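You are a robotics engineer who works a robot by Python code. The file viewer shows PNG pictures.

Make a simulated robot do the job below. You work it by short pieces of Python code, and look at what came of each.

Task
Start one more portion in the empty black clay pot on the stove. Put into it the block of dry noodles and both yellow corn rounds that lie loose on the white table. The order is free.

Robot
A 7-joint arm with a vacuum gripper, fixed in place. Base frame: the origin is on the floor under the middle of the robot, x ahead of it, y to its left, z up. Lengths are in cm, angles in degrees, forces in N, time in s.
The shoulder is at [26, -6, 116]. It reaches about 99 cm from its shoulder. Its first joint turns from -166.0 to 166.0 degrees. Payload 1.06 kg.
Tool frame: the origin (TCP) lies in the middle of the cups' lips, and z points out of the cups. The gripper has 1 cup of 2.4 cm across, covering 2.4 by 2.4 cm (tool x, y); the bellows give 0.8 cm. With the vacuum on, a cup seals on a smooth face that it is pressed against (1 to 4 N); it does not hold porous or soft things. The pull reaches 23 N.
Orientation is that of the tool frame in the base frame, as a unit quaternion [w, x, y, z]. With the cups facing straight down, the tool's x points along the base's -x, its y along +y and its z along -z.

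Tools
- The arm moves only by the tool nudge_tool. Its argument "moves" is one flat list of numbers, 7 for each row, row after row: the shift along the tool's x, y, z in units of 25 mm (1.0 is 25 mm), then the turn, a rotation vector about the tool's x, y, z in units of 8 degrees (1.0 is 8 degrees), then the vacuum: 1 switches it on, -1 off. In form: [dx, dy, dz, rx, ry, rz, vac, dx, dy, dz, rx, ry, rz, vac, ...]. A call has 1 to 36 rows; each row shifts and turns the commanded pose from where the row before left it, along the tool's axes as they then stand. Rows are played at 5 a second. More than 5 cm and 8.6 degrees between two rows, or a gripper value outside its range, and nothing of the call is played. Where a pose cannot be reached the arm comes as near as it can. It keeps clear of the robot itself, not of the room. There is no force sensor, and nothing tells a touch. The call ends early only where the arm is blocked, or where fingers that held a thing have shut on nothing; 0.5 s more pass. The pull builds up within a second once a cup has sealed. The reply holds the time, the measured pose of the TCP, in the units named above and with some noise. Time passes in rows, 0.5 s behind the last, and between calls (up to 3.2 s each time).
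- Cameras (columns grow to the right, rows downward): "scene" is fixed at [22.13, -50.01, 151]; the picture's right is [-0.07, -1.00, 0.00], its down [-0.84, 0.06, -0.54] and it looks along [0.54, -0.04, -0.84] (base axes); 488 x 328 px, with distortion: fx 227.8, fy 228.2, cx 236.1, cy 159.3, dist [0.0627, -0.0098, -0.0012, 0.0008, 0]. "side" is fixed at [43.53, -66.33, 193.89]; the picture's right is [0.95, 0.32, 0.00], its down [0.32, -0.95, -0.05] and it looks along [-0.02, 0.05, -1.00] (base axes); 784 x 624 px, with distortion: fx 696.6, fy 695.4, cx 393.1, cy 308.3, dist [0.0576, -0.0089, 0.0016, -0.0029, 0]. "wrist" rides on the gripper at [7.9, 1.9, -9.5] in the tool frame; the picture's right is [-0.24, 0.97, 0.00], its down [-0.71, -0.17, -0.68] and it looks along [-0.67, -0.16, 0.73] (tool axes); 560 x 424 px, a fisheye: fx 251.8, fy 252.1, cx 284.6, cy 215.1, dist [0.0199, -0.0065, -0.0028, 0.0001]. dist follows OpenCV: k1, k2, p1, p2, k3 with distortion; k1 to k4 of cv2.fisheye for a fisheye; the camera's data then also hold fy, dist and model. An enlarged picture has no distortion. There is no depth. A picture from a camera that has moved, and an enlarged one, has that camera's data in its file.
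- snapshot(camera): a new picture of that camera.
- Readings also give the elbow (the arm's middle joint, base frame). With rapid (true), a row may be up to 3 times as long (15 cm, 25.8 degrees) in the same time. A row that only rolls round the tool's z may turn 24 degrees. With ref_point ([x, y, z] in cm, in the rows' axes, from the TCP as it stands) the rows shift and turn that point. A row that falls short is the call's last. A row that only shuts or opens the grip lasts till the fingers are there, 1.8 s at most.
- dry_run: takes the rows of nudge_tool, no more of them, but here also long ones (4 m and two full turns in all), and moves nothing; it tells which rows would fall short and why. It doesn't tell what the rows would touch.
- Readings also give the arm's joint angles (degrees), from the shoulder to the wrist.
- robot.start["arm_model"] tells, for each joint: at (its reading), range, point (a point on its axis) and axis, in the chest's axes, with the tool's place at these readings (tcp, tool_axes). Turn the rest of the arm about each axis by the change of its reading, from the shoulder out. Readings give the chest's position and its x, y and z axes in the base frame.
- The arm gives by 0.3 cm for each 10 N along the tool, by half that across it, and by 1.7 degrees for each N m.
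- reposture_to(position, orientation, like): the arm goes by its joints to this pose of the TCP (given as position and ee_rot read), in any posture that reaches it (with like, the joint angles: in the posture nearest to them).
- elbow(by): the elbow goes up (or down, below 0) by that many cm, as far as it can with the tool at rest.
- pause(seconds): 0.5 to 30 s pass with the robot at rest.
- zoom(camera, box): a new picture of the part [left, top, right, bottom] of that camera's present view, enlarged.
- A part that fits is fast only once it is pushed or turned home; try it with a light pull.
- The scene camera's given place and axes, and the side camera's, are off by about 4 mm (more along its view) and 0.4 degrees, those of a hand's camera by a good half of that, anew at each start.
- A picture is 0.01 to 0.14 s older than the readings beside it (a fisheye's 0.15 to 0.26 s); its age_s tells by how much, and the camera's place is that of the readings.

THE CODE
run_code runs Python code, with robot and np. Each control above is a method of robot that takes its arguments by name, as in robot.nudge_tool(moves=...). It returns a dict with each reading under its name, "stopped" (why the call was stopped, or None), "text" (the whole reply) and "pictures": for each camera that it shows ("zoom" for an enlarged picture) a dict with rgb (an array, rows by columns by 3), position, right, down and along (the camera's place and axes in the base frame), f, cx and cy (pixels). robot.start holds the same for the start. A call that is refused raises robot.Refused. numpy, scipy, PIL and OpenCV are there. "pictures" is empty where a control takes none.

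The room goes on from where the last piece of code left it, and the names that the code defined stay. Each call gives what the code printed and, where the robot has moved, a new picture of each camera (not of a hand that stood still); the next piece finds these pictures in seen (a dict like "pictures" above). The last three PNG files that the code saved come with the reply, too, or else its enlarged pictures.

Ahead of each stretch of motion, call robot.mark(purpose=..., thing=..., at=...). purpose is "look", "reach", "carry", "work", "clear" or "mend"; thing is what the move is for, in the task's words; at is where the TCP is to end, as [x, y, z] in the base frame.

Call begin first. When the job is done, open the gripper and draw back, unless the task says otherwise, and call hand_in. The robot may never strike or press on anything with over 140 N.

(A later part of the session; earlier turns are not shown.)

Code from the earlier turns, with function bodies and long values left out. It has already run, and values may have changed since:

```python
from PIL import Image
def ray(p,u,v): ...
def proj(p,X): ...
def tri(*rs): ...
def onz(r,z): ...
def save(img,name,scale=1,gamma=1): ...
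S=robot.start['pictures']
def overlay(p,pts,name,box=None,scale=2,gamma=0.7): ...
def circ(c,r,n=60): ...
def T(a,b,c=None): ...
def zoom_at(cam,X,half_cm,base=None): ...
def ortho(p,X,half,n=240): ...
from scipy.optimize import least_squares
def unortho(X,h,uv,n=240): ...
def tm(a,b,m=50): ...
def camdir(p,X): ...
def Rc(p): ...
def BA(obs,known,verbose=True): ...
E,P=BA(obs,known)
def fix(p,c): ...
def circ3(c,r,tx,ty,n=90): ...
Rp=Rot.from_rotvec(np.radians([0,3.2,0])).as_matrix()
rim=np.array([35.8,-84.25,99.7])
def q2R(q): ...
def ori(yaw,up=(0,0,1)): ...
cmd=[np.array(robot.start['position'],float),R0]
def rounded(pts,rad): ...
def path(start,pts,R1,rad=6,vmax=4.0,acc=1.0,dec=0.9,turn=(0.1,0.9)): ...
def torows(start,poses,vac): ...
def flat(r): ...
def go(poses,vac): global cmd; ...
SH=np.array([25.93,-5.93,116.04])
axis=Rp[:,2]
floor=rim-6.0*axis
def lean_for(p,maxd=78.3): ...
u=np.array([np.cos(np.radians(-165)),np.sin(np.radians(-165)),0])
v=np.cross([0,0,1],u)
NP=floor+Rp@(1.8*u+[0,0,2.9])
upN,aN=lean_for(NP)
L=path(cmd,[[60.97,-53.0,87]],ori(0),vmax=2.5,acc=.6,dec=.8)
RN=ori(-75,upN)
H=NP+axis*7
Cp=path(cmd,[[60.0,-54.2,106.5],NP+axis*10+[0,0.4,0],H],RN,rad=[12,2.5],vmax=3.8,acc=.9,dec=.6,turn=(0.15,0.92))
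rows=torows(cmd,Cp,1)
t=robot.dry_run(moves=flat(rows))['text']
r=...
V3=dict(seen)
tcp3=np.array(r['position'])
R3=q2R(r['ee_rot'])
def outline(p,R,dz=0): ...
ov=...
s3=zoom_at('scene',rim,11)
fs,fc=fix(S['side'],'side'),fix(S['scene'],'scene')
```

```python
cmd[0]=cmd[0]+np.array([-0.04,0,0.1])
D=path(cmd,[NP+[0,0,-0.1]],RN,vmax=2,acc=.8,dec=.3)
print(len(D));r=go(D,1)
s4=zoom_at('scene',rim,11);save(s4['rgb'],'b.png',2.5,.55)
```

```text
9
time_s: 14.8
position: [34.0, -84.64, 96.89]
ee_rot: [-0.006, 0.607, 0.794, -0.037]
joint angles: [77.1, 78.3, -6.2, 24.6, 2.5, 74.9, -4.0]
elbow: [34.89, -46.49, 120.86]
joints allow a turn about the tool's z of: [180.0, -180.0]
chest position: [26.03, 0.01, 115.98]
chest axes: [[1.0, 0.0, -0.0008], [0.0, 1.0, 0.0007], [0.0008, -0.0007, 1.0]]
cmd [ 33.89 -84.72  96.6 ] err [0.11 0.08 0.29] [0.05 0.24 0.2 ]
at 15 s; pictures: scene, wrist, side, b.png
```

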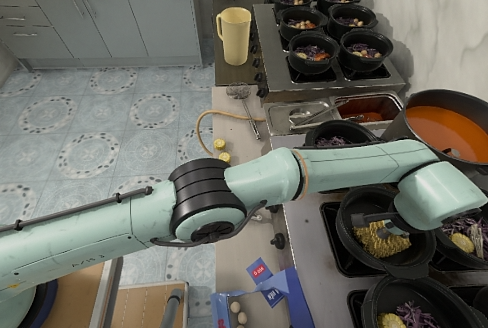

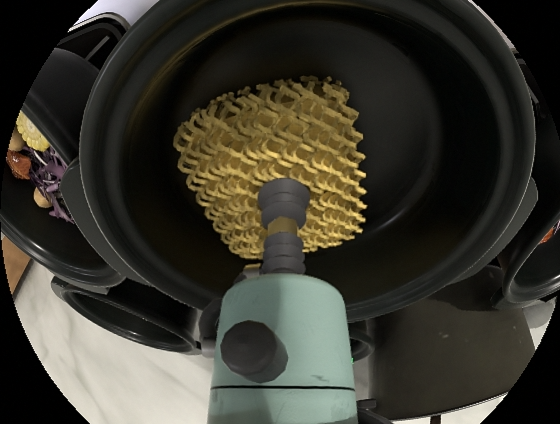

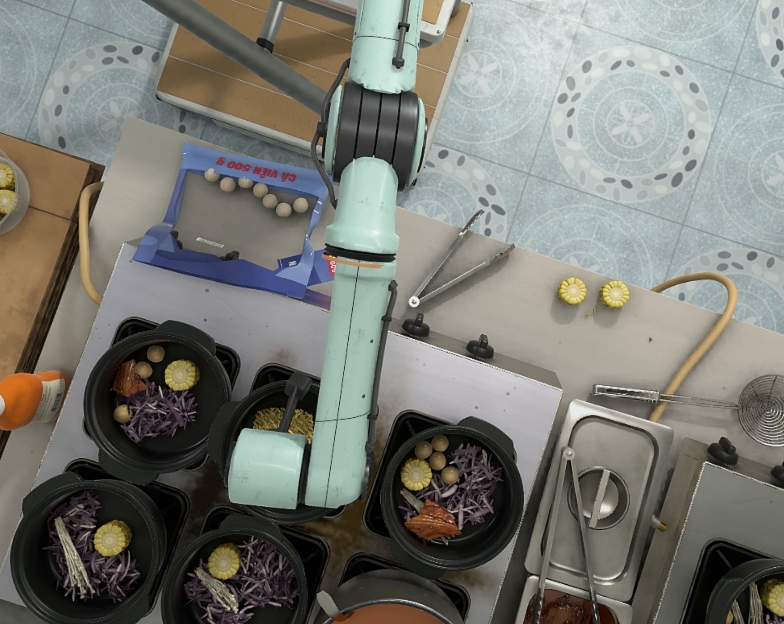

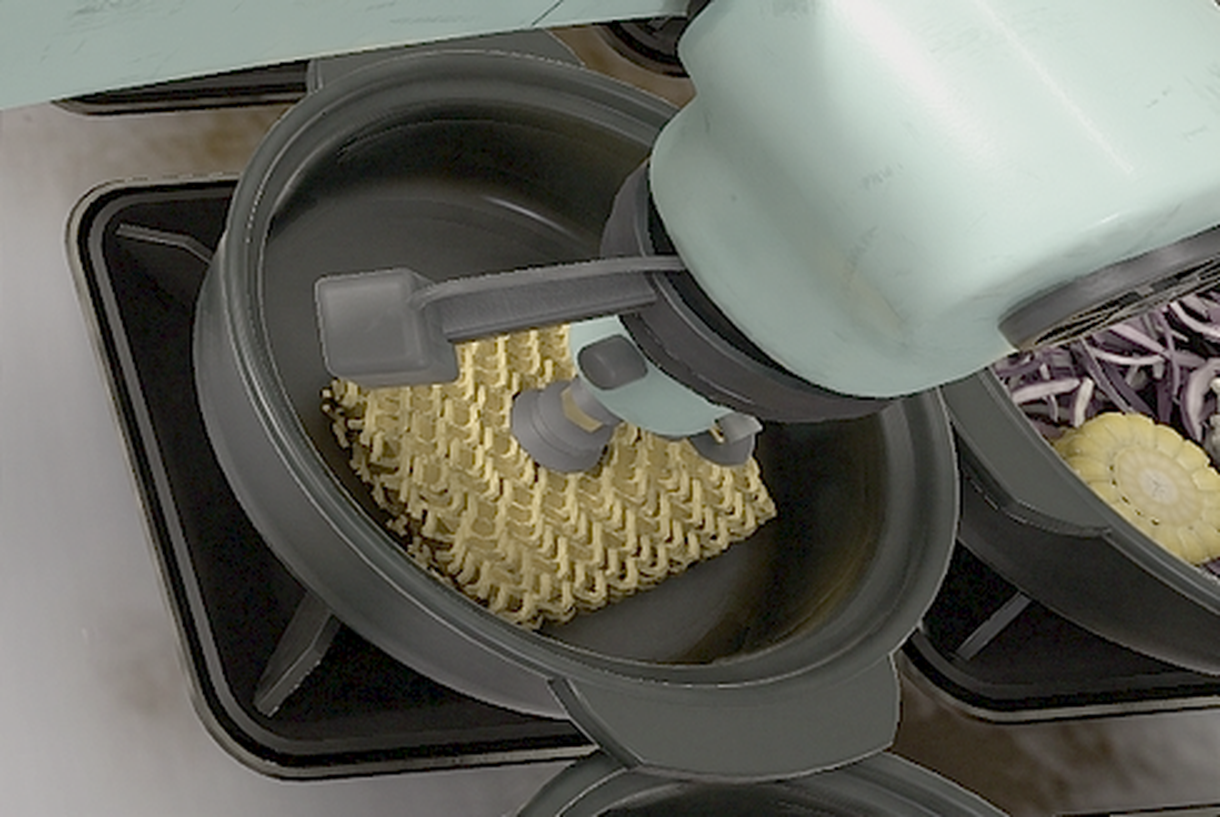

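```python
V4=dict(seen)
U=NP+axis*6.5+[0,0.4,0]
robot.mark(purpose='clear',thing='block of dry noodles',at=[float(x) for x in U.round(1)])
r=go([list(cmd)]*3+path(cmd,[U],RN,vmax=2.5,acc=.6,dec=1.0),-1)
```

```text
time_s: 18.1
position: [34.36, -84.25, 103.0]
ee_rot: [-0.004, 0.608, 0.793, -0.035]
joint angles: [76.8, 72.3, -6.4, 27.2, 2.9, 78.1, -4.2]
elbow: [34.73, -45.36, 124.46]
joints allow a turn about the tool's z of: [180.0, -180.0]
chest position: [26.1, -0.1, 116.05]
chest axes: [[1.0, 0.0, -0.0009], [0.0, 1.0, 0.0017], [0.0009, -0.0017, 1.0]]
cmd [ 34.25 -84.32 103.19] err [ 0.11  0.07 -0.19] [ 0.08 -0.09  0.04]
at 18 s; pictures: scene, wrist, side
```

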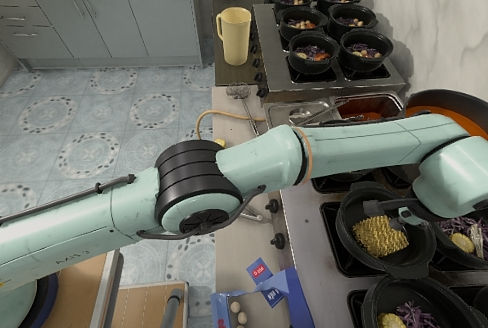

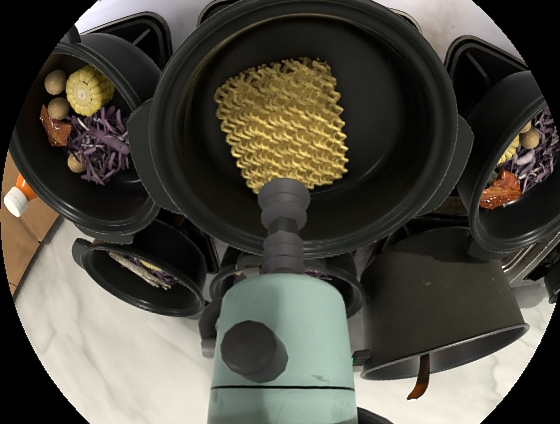

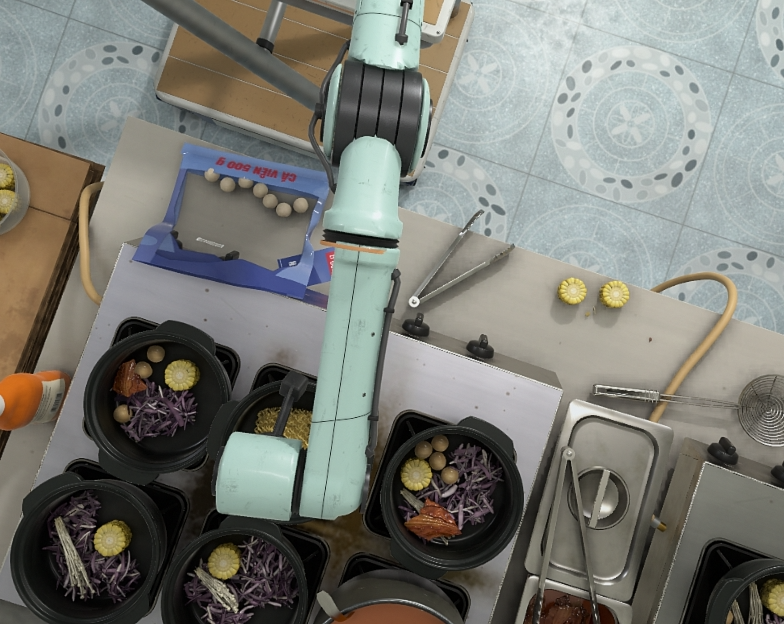

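```python
V5=dict(seen);w5=zoom_at('wrist',floor+[0,0,2],8.5,V5)
cmd[0]=cmd[0]+np.array([0.05,0.03,-0.08])
C1=np.array([69.08,-49.0,80.45]);C2=np.array([75.9,-47.25,80.45])
robot.mark(purpose='reach',thing='yellow corn round',at=[69.1,-49.0,80.3])
A=path(cmd,[[46,-72.5,105.5],C1+[-1,-1,17],C1+[0,0,2.5]],ori(-60),rad=[7,11],vmax=4.5,acc=1.0,dec=.7,turn=(.05,.8))
for p,R in A: print(p.round(1))
t=robot.dry_run(moves=flat(torows(cmd,A,-1)))['text'];print(t)
if 'every row' in t: r=go(A,-1)
```

```text
[ 34.7 -83.9 103.2]
[ 35.8 -82.8 103.4]
[ 37.6 -81.  103.8]
[ 40.  -78.5 104.3]
[ 43.1 -75.4 104.8]
[ 46.2 -72.3 104.8]
[ 49.3 -69.1 104.2]
[ 52.4 -66.  103.2]
[ 55.4 -62.9 102.1]
[ 58.4 -59.8 101. ]
[ 61.5 -56.7  99.8]
[ 64.3 -53.9  98. ]
[ 66.6 -51.5  95. ]
[ 68.  -50.1  91.7]
[ 68.6 -49.5  88.7]
[ 68.9 -49.2  86.2]
[ 69.  -49.1  84.5]
[ 69.1 -49.   83.4]
[ 69.1 -49.   83. ]
every row is in reach
time_s: 22.9
position: [69.02, -48.99, 82.99]
ee_rot: [-0.001, 0.501, 0.865, -0.002]
joint angles: [33.4, 62.6, -7.9, 85.3, 12.7, 32.9, 12.3]
elbow: [58.04, -27.83, 131.42]
joints allow a turn about the tool's z of: [190.0, -240.0]
chest position: [26.25, -0.23, 115.97]
chest axes: [[1.0, 0.0, -0.0012], [0.0, 1.0, 0.0011], [0.0012, -0.0011, 1.0]]
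cmd [ 69.08 -49.    82.95] err [-0.06  0.01  0.04] [-0.14  0.21 -0.16]
at 23 s; pictures: scene, wrist, side, 070_zoom.png
```

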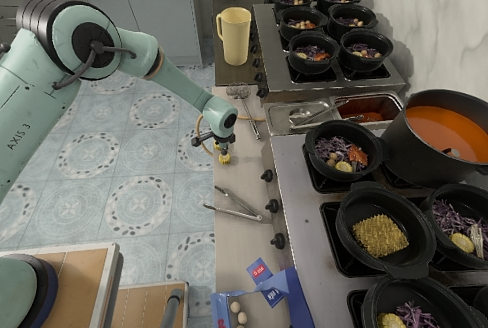

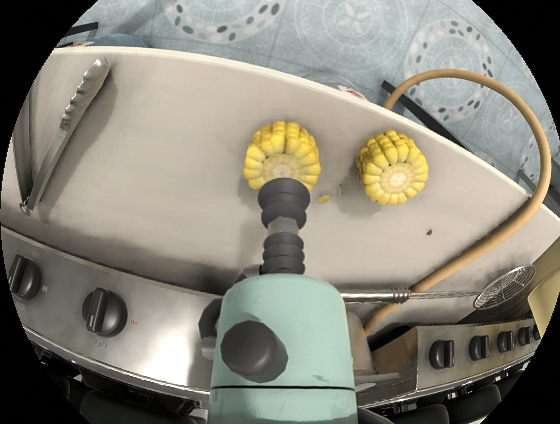

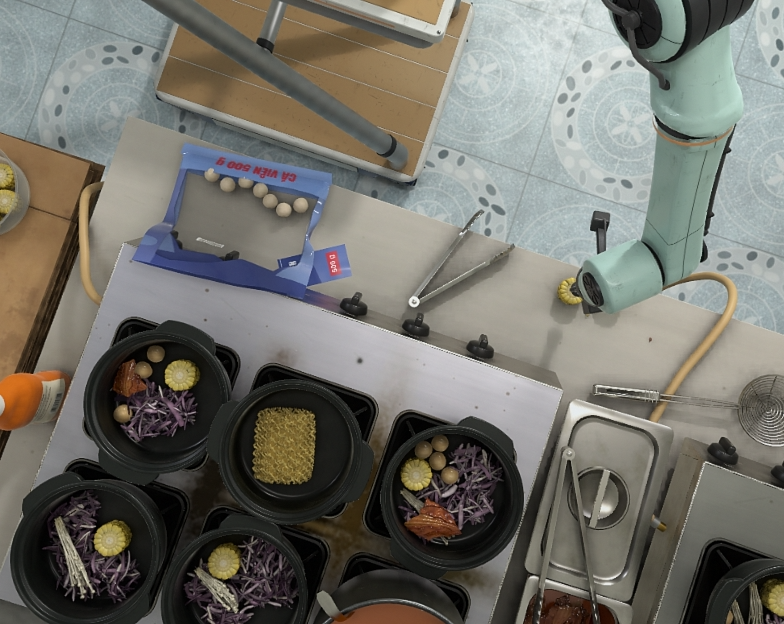

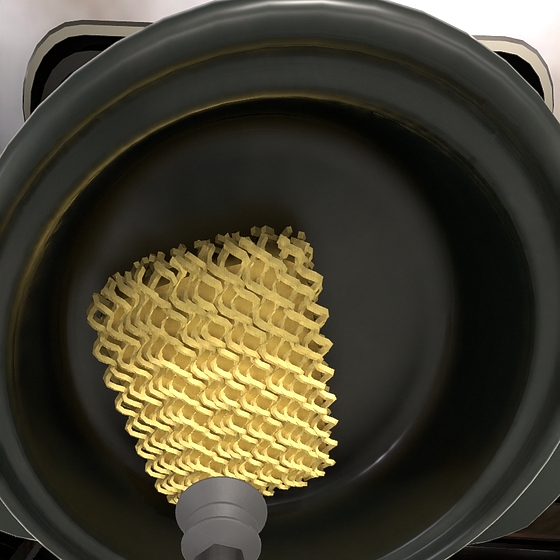

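```python
V6=dict(seen)
o=[ortho(fix(zoom_at('wrist',X,3,V6),'wrist'),X,3,480) for X in (C1,C2)]
Image.fromarray(np.hstack(o)).save('a.png')
g1=fix(robot.zoom(camera='side',box=[195,350,395,550])['pictures']['zoom'],'side')
g2=fix(robot.zoom(camera='scene',box=[315,170,450,290])['pictures']['zoom'],'scene')
save(g1['rgb'],'b.png',1.5,.55);save(g2['rgb'],'c.png',2.5,.55)
h1=fix(zoom_at('side',NP,7),'side');h2=fix(zoom_at('scene',NP,7),'scene');h3=fix(w5,'wrist')
for off in ([0,0],[2,0],[-2,0],[0,2.5],[0,-2.5]):
    X=np.array([34+off[0],-84.7+off[1],96.4]);a=ortho(h1,X,2.5)
    rs=[(h1['position'],camdir(h1,X))];sc=[]
    for h in (h2,h3):
        uv,m=tm(a,ortho(h,X,2.5),40);rs.append((h['position'],camdir(h,unortho(X,2.5,uv))));sc.append(round(m,2))
    print(off,tri(rs[0],rs[1]),tri(rs[0],rs[2]),sc)
```

```text
[0, 0] (array([ 34.  , -84.72,  96.26]), [0.02, 0.02]) (array([ 34.09, -84.65,  96.59]), [0.07, 0.07]) [0.69, 0.7]
[2, 0] (array([ 35.99, -84.75,  96.1 ]), [0.01, 0.01]) (array([ 36.05, -84.66,  96.48]), [0.05, 0.05]) [0.68, 0.71]
[-2, 0] (array([ 32.01, -84.69,  96.42]), [0.01, 0.01]) (array([ 32.1 , -84.66,  96.65]), [0.07, 0.07]) [0.73, 0.66]
[0, 2.5] (array([ 33.99, -82.22,  96.23]), [0.01, 0.01]) (array([ 34.1 , -82.13,  96.75]), [0.06, 0.06]) [0.7, 0.73]
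[0, -2.5] (array([ 34.  , -87.22,  96.26]), [0.02, 0.02]) (array([ 34.08, -87.16,  96.53]), [0.07, 0.07]) [0.65, 0.53]
at 23 s; pictures: a.png, b.png, c.png
```

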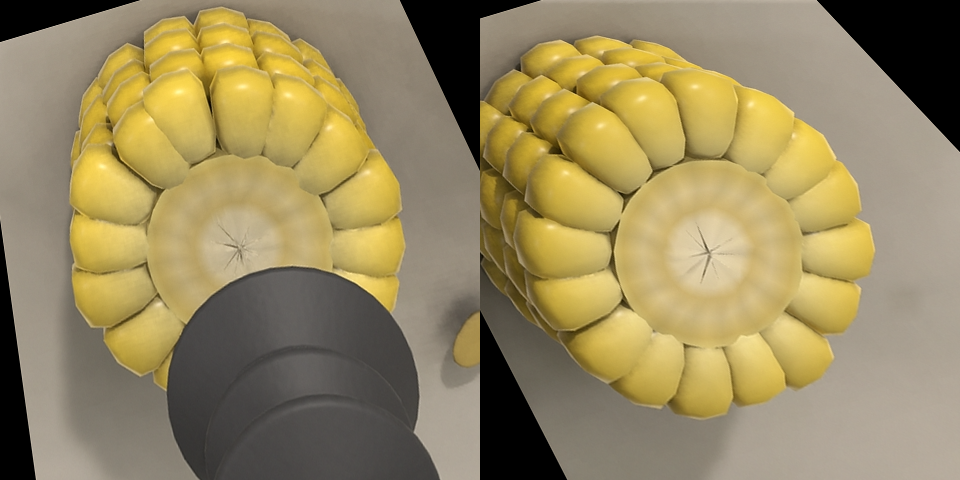

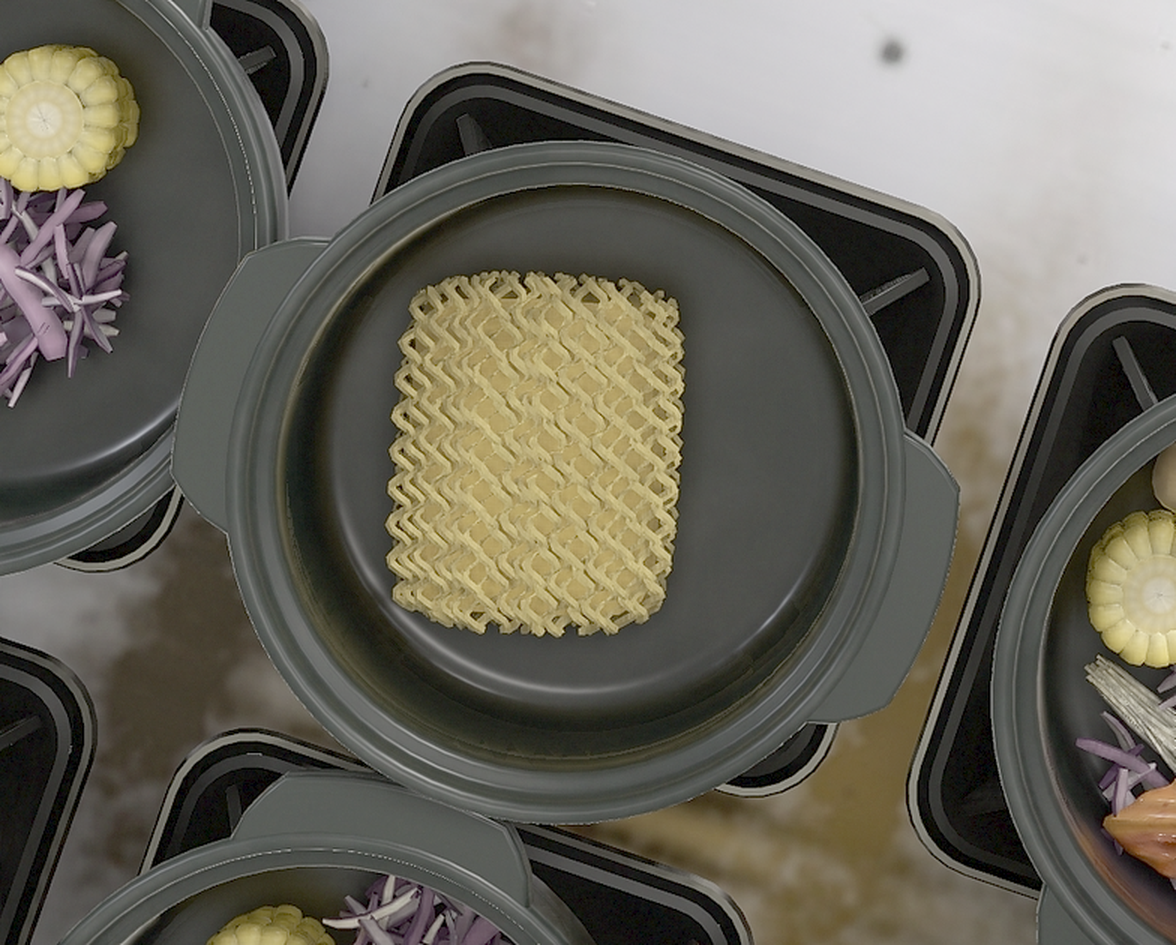

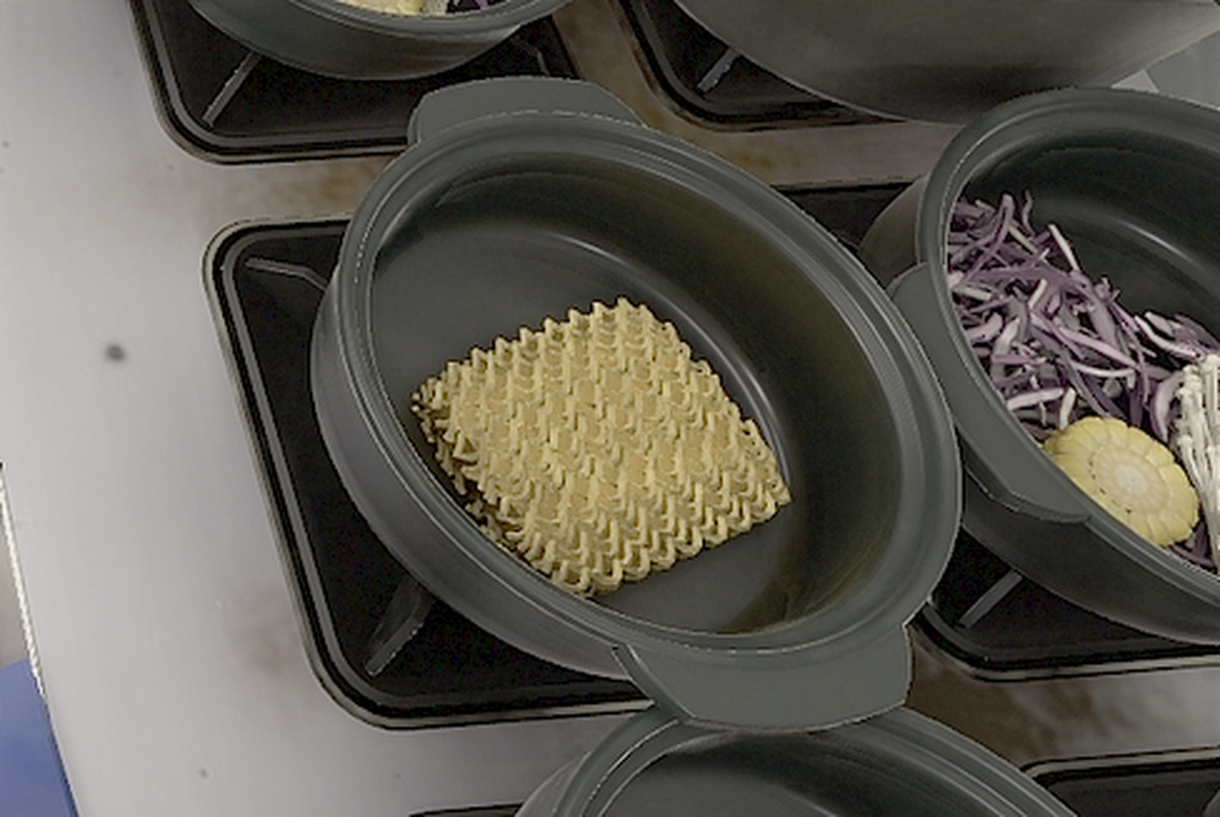

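```python
Pk=path(cmd,[[69.1,-49.02,80.1]],ori(-60),vmax=1.5,acc=.8,dec=.35)
r=go(Pk+[Pk[-1]],[-1]*(len(Pk)-3)+[1]*4)
zc1=r['position'][2]
rim=np.array([35.53,-84.43,99.7]);floor=rim-5.9*axis
ncen=onz(ray(g1,537/1.5,456/1.5),96.4);print(ncen,floor)
m=-u; 
K1=floor+Rp@(5.05*m+2.3*v+[0,0,2.45]);K2=floor+Rp@(5.05*m-2.3*v+[0,0,2.45]);print(K1,K2,lean_for(K1,78.5),lean_for(K2))
overlay(g1,[(circ(K1,2.12),'red'),(circ(K2,2.12),'red'),(circ(K1-2.45*axis,2.0),'yellow'),(circ(K2-2.45*axis,2.0),'yellow'),(circ3(rim,9.45,0,3.2),'cyan')],'b.png',None,1.5,.55)
if zc1>80.25:
    robot.mark(purpose='carry',thing='yellow corn round',at=[float(x) for x in K1.round(1)])
    r=go(path(cmd,[[69.1,-49.02,85]],ori(-60),vmax=2.5,acc=.6,dec=.9),1)
```

```text
time_s: 24.2
position: [69.12, -49.09, 80.48]
ee_rot: [0.0, 0.5, 0.866, 0.0]
joint angles: [33.8, 65.7, -7.4, 83.5, 12.7, 31.7, 12.3]
elbow: [58.43, -28.4, 129.4]
joints allow a turn about the tool's z of: [190.0, -240.0]
chest position: [26.06, -0.07, 115.98]
chest axes: [[1.0, 0.0, -0.0007], [0.0, 1.0, 0.0003], [0.0007, -0.0003, 1.0]]
cmd [ 69.1  -49.02  80.1 ] err [ 0.02 -0.07  0.38] [-0. -0. -0.]
[ 34.17 -84.69  96.4 ] [ 35.20065312 -84.43        93.80919949]
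[ 40.80209101 -85.34459322  95.94985659] [ 39.61337978 -80.90133442  96.01631586] (array([0.03202155, 0.12505549, 0.99163287]), np.float64(7.300000000000001)) (array([0.0558215 , 0.        , 0.99844076]), np.float64(0.0))
time_s: 26.4
position: [69.08, -49.09, 84.82]
ee_rot: [-0.001, 0.5, 0.866, -0.001]
joint angles: [33.2, 60.6, -8.3, 85.8, 12.5, 34.6, 12.4]
elbow: [57.49, -27.29, 132.72]
joints allow a turn about the tool's z of: [190.0, -240.0]
chest position: [26.08, -0.09, 115.98]
chest axes: [[1.0, 0.0, -0.0009], [0.0, 1.0, 0.0006], [0.0009, -0.0006, 1.0]]
cmd [ 69.1  -49.02  85.  ] err [-0.02 -0.07 -0.18] [-0.04  0.16 -0.  ]
at 26 s; pictures: scene, wrist, side, b.png
```

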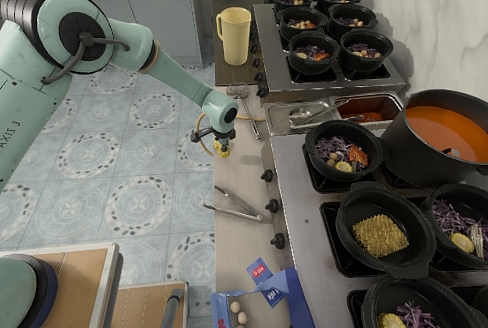

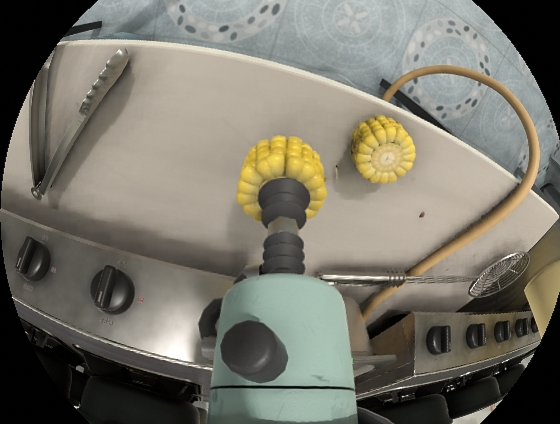

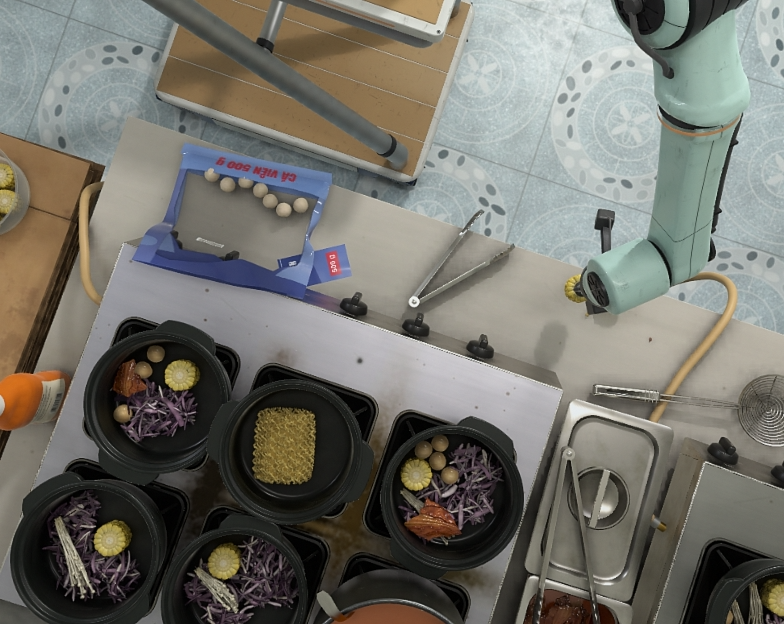

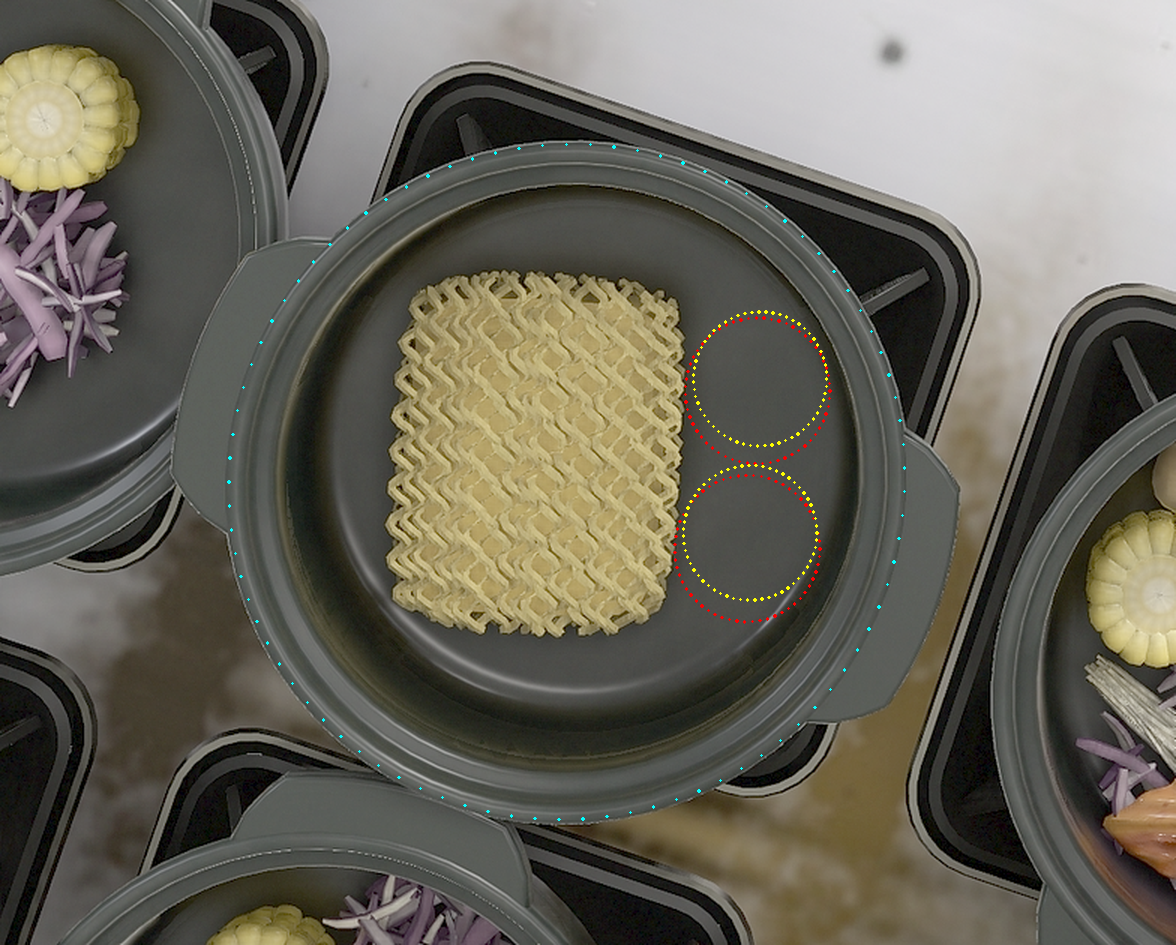

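```python
cmd[0]=cmd[0]+np.array([-0.02,-0.04,-0.05])
B1=floor+Rp@(5.25*m+2.3*v)
up1,a1=lean_for(B1+2.45*axis+[-0.05,0.28,0.25],78.5);R1=ori(-75,up1)
T1=B1+2.45*up1+[0,0,2.0*np.sin(np.radians(a1))];print(up1,a1,T1)
robot.mark(purpose='carry',thing='yellow corn round',at=[float(x) for x in T1.round(1)])
Cp=path(cmd,[[67,-51.5,105.5],T1+[-0.3,0.9,9.5],T1+axis*3.2+[-0.05,0.1,0]],R1,rad=[13,3],vmax=4.2,acc=1.0,dec=.5,turn=(0.15,0.85))
for p,R in Cp: print(p.round(1),round(np.linalg.norm(p-19.8*R.apply([0,0,1])-SH),2),round(np.hypot(*(p-rim)[:2]),2))
t=robot.dry_run(moves=flat(torows(cmd,Cp,1)))['text'];print(t)
if 'every row' in t: r=go(Cp,1)
```

```text
[0.03472121 0.10963907 0.99336484] 6.4 [ 40.94327924 -85.02421369  96.14957456]
[ 69.  -49.1  85.5] 61.96 48.67
[ 68.9 -49.3  87. ] 61.74 48.44
[ 68.6 -49.6  89.4] 61.45 48.06
[ 68.3 -50.   92.7] 61.22 47.54
[ 67.7 -50.7  96.6] 61.16 46.56
[ 66.5 -52.2 100.2] 61.44 44.7
[ 64.6 -54.4 103.1] 62.09 41.81
[ 62.3 -57.3 104.8] 63.03 38.15
[ 59.8 -60.4 105.5] 64.14 34.17
[ 57.3 -63.6 105.6] 65.41 30.12
[ 54.7 -66.7 105.6] 66.87 26.08
[ 52.1 -69.9 105.6] 68.53 22.06
[ 49.6 -73.1 105.6] 70.36 18.05
[ 47.  -76.2 105.6] 72.32 14.16
[ 44.8 -79.  105.6] 74.2 10.75
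[ 42.8 -81.4 105.6] 75.96 7.91
[ 41.3 -83.4 105.1] 77.51 5.86
[ 40.8 -84.4 103.3] 78.18 5.3
[ 40.9 -84.6 101.6] 78.3 5.39
[ 41.  -84.8 100.4] 78.4 5.48
[ 41.1 -84.9  99.6] 78.47 5.54
[ 41.1 -84.9  99.3] 78.49 5.56
every row is in reach
time_s: 31.3
position: [41.13, -84.97, 99.58]
ee_rot: [0.018, 0.608, 0.791, -0.056]
joint angles: [72.3, 77.5, -6.0, 22.2, 1.9, 74.9, 1.4]
elbow: [38.19, -45.5, 121.02]
joints allow a turn about the tool's z of: [170.0, -180.0]
chest position: [26.06, -0.12, 115.98]
chest axes: [[1.0, 0.0, -0.0007], [0.0, 1.0, 0.0007], [0.0007, -0.0007, 1.0]]
cmd [ 41.07 -84.92  99.34] err [ 0.06 -0.05  0.24] [-0.06  0.27 -0.11]
at 31 s; pictures: scene, wrist, side
```

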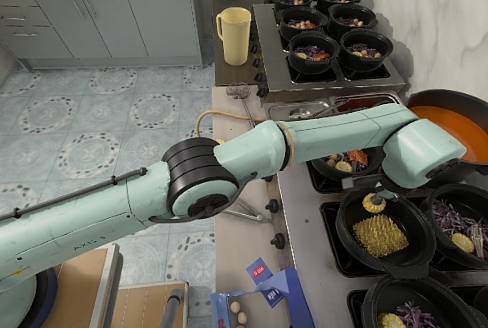

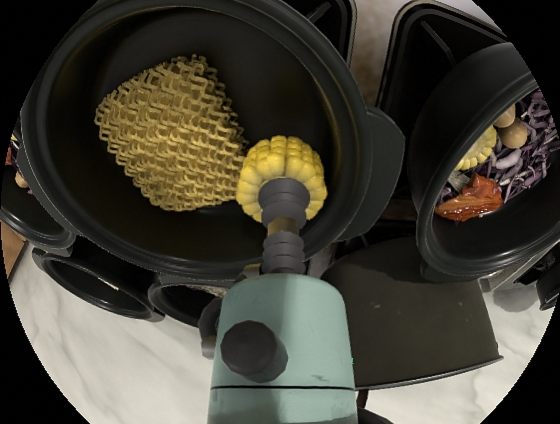

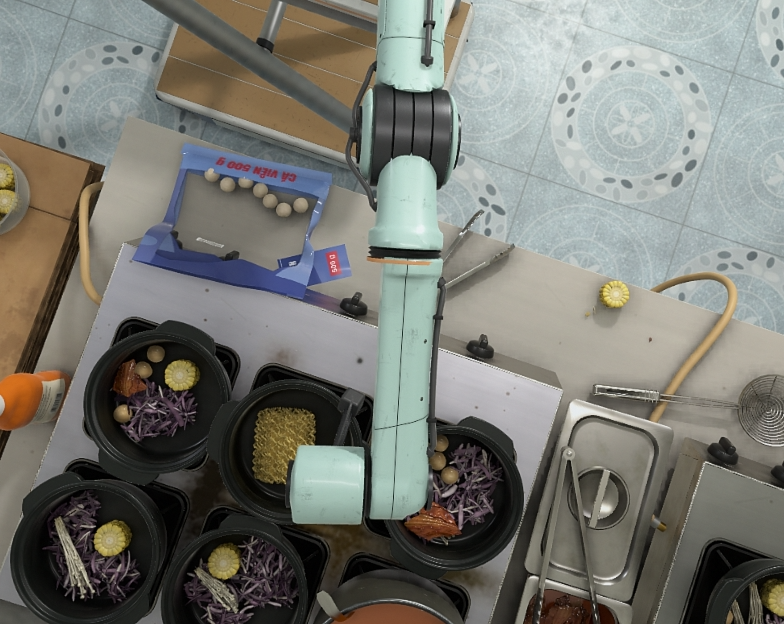

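```python
V7=dict(seen);tcp=np.array(r['position']);Rm=q2R(r['ee_rot'])
def tc(p,R,dz,rr=2.1): return p+R.apply(circ([0,0,dz],rr))
ov=[(circ3(rim,9.45,0,3.2),'cyan'),(tc(tcp,Rm,.3),'blue'),(tc(tcp,Rm,2.3),'blue'),(tc(T1,R1,.3),'red'),(tc(T1,R1,2.3),'lime')]
overlay(fix(V7['wrist'],'wrist'),ov,'a.png',[80,20,420,290],4,.5)
overlay(fix(zoom_at('scene',rim,11),'scene'),ov,'b.png',None,2.5,.55)
```

```text
at 31 s; pictures: a.png, b.png
```

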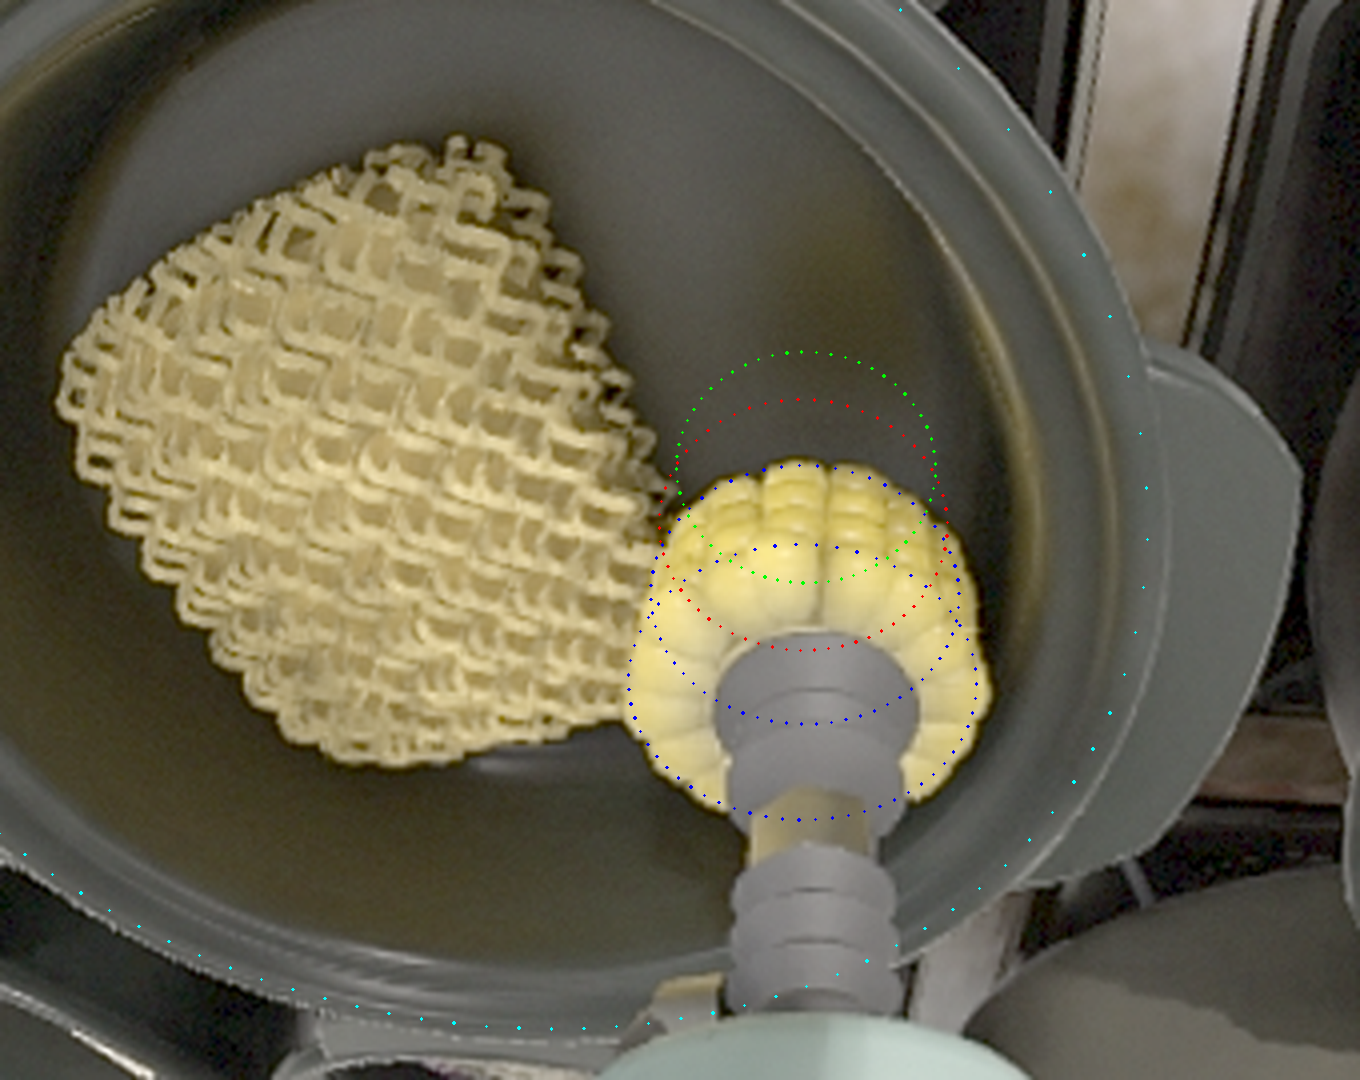

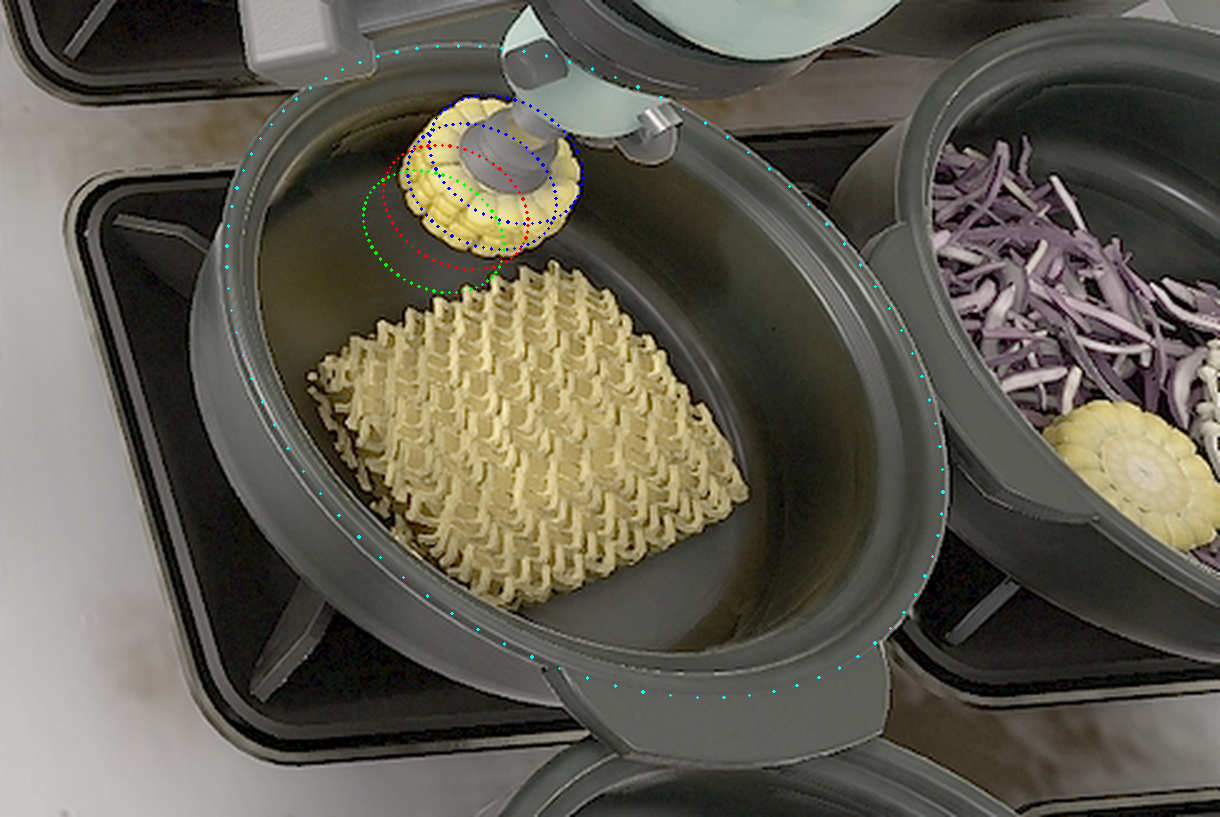

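```python
r=go(path(cmd,[T1+[0.03,0,-0.05]],R1,vmax=1.5,acc=.7,dec=.25),1)
V8=dict(seen)
overlay(fix(zoom_at('scene',rim,11),'scene'),ov[:1],'b.png',None,2.5,.55)
save(robot.zoom(camera='wrist',box=[190,80,380,260])['pictures']['zoom']['rgb'],'a.png',1.8,.55)
```

```text
time_s: 33.1
position: [40.91, -85.07, 96.23]
ee_rot: [0.018, 0.608, 0.791, -0.057]
joint angles: [72.5, 80.0, -5.8, 22.1, 1.7, 72.5, 1.4]
elbow: [38.13, -45.68, 119.19]
joints allow a turn about the tool's z of: [170.0, -180.0]
chest position: [26.06, -0.11, 115.98]
chest axes: [[1.0, 0.0, -0.0007], [0.0, 1.0, 0.0007], [0.0007, -0.0007, 1.0]]
cmd [ 40.97 -85.02  96.1 ] err [-0.06 -0.05  0.13] [-0.15  0.34 -0.11]
at 33 s; pictures: scene, wrist, side, b.png, a.png
```

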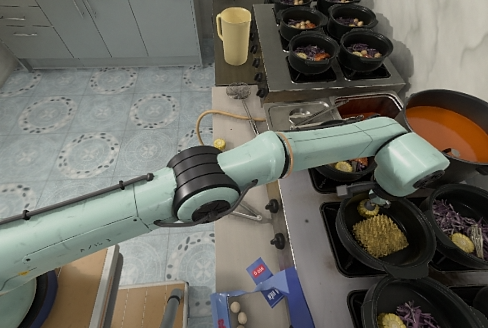

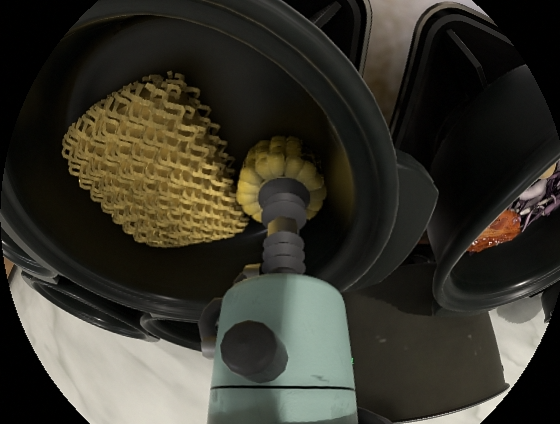

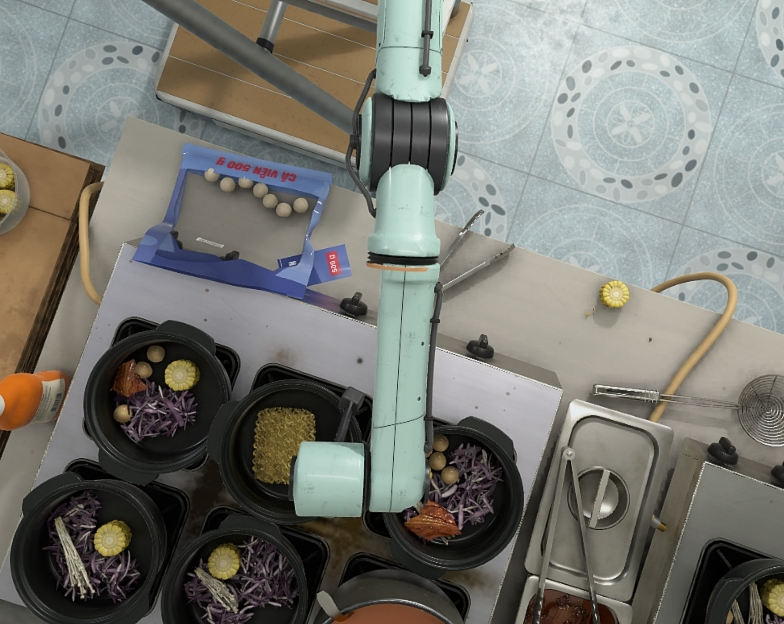

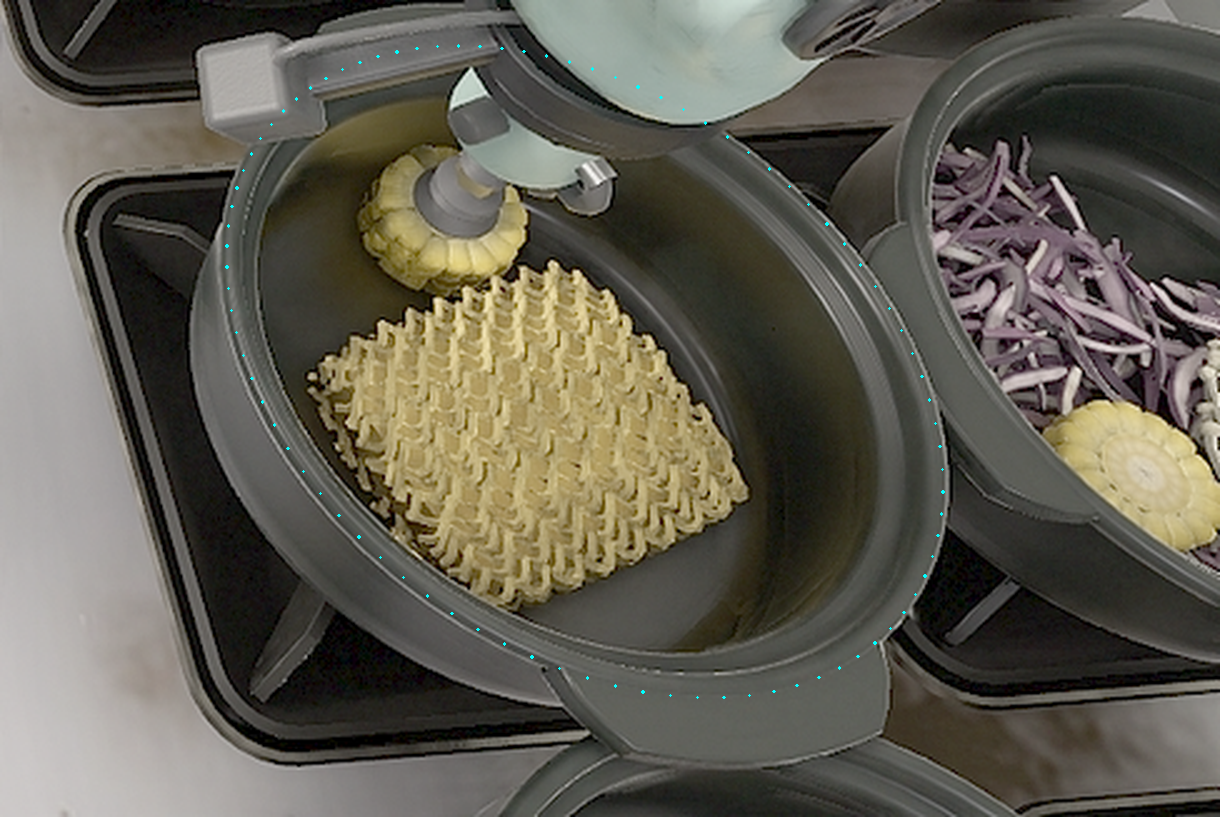

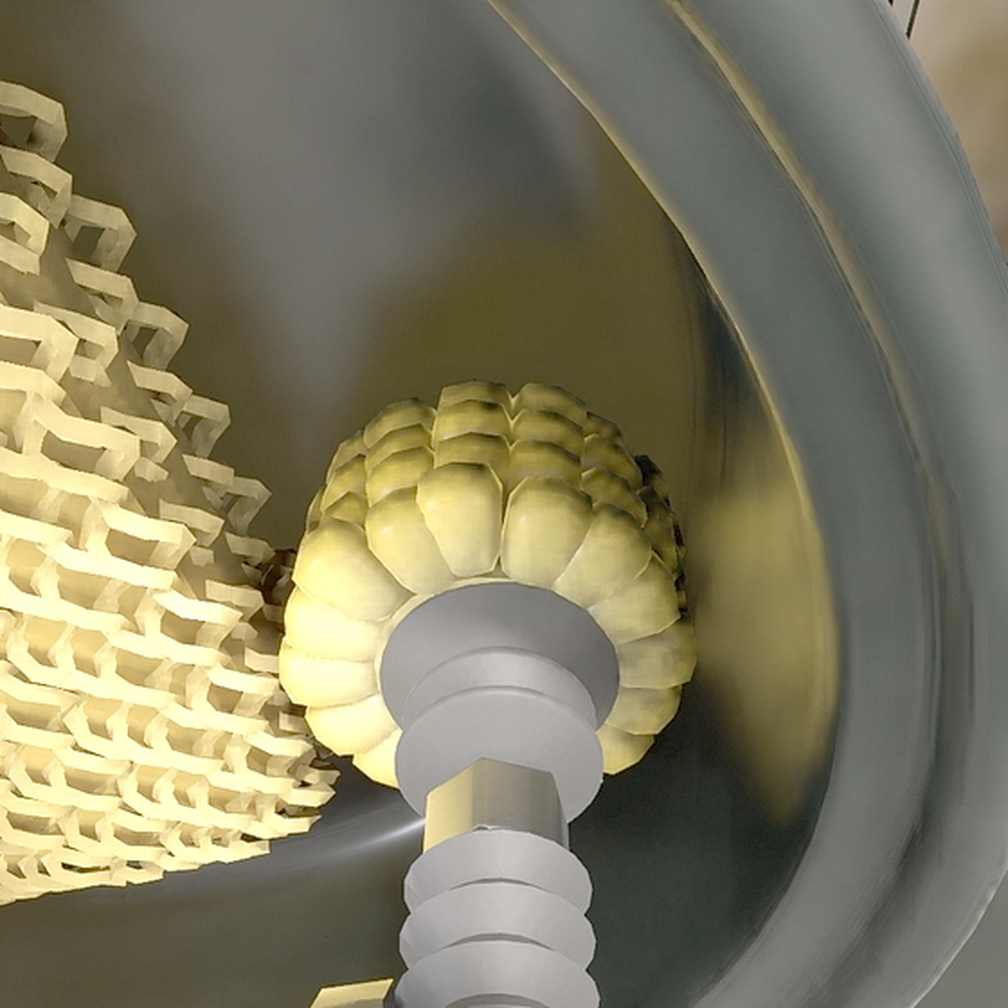

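```python
U=T1+[0,0.8,6.3]
robot.mark(purpose='clear',thing='yellow corn round',at=[float(x) for x in U.round(1)])
r=go([list(cmd)]*3+path(cmd,[U],R1,vmax=2.5,acc=.6,dec=1.0),-1)
```

```text
time_s: 36.3
position: [40.8, -84.19, 102.66]
ee_rot: [0.019, 0.609, 0.791, -0.054]
joint angles: [71.7, 71.7, -7.2, 29.6, 3.3, 73.3, 0.6]
elbow: [38.17, -44.5, 125.59]
joints allow a turn about the tool's z of: [170.0, -180.0]
chest position: [26.08, -0.2, 116.0]
chest axes: [[1.0, 0.0, -0.0009], [0.0, 1.0, 0.0016], [0.0009, -0.0016, 1.0]]
cmd [ 40.94 -84.22 102.45] err [-0.14  0.03  0.21] [ 0.05  0.04 -0.19]
at 36 s; pictures: scene, wrist, side
```

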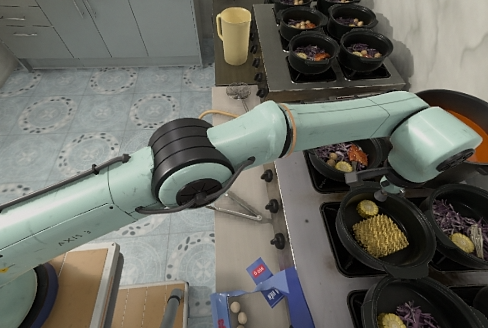

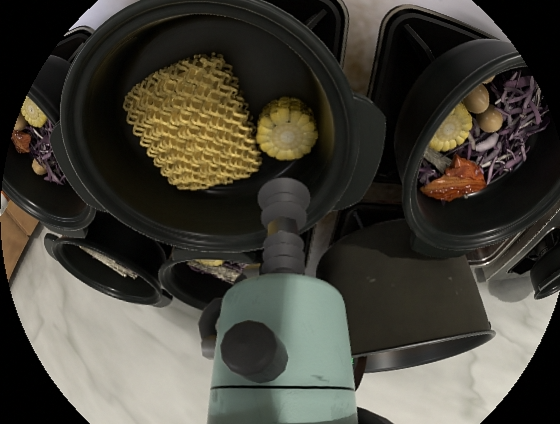

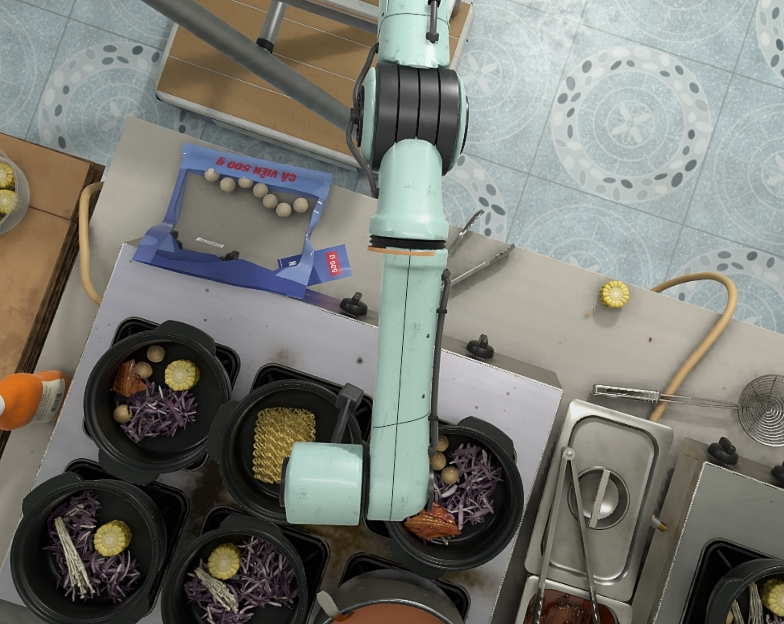

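```python
V9=dict(seen)
cmd[0]=cmd[0]+np.array([-0.03,0,0.08])
C2=np.array([75.86,-47.3,80.48])
robot.mark(purpose='reach',thing='second yellow corn round',at=[75.9,-47.3,80.3])
A=path(cmd,[[51,-72,105.5],C2+[-0.5,-0.5,18],C2+[0,0,4],C2+[0,0,-0.42]],ori(-60),rad=[7,11,2],vmax=4.5,acc=1.0,dec=.45,turn=(.05,.75))
for p,R in A: print(p.round(2))
vac=[-1]*(len(A)-3)+[1]*4;A=A+[A[-1]]
t=robot.dry_run(moves=flat(torows(cmd,A,vac)))['text'];print(t)
if 'every row' in t: r=go(A,vac)
g1=fix(robot.zoom(camera='side',box=[195,350,395,550])['pictures']['zoom'],'side')
B2=floor+Rp@(5.25*m-2.3*v);T2=B2+2.45*axis
overlay(g1,[(circ(T2,2.12),'red'),(circ(B2,2.0),'yellow'),(circ3(rim,9.45,0,3.2),'cyan')],'b.png',None,1.5,.55)
```

```text
[ 41.28 -83.78 102.64]
[ 42.26 -82.59 102.93]
[ 43.87 -80.65 103.4 ]
[ 46.1  -77.94 104.06]
[ 48.9  -74.62 104.69]
[ 51.9  -71.28 104.8 ]
[ 54.98 -68.05 104.33]
[ 58.1  -64.94 103.45]
[ 61.23 -61.84 102.55]
[ 64.35 -58.74 101.65]
[ 67.47 -55.64 100.75]
[ 70.54 -52.59  99.58]
[ 73.24 -49.91  97.58]
[ 75.02 -48.14  94.69]
[ 75.61 -47.55  91.41]
[ 75.72 -47.44  88.44]
[ 75.81 -47.35  85.93]
[ 75.85 -47.31  83.86]
[ 75.86 -47.3   82.24]
[ 75.86 -47.3   81.06]
[ 75.86 -47.3   80.34]
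[ 75.86 -47.3   80.06]
every row is in reach
time_s: 41.0
position: [75.88, -47.23, 80.33]
ee_rot: [0.001, 0.501, 0.865, 0.0]
joint angles: [28.9, 69.2, -8.0, 74.1, 12.5, 37.2, 18.3]
elbow: [60.77, -26.0, 127.2]
joints allow a turn about the tool's z of: [180.0, -240.0]
chest position: [26.11, -0.06, 115.82]
chest axes: [[1.0, 0.0, -0.0007], [0.0, 1.0, 0.0003], [0.0007, -0.0003, 1.0]]
cmd [ 75.86 -47.3   80.06] err [0.02 0.07 0.27] [-0.06 -0.1  -0.16]
at 41 s; pictures: scene, wrist, side, b.png
```

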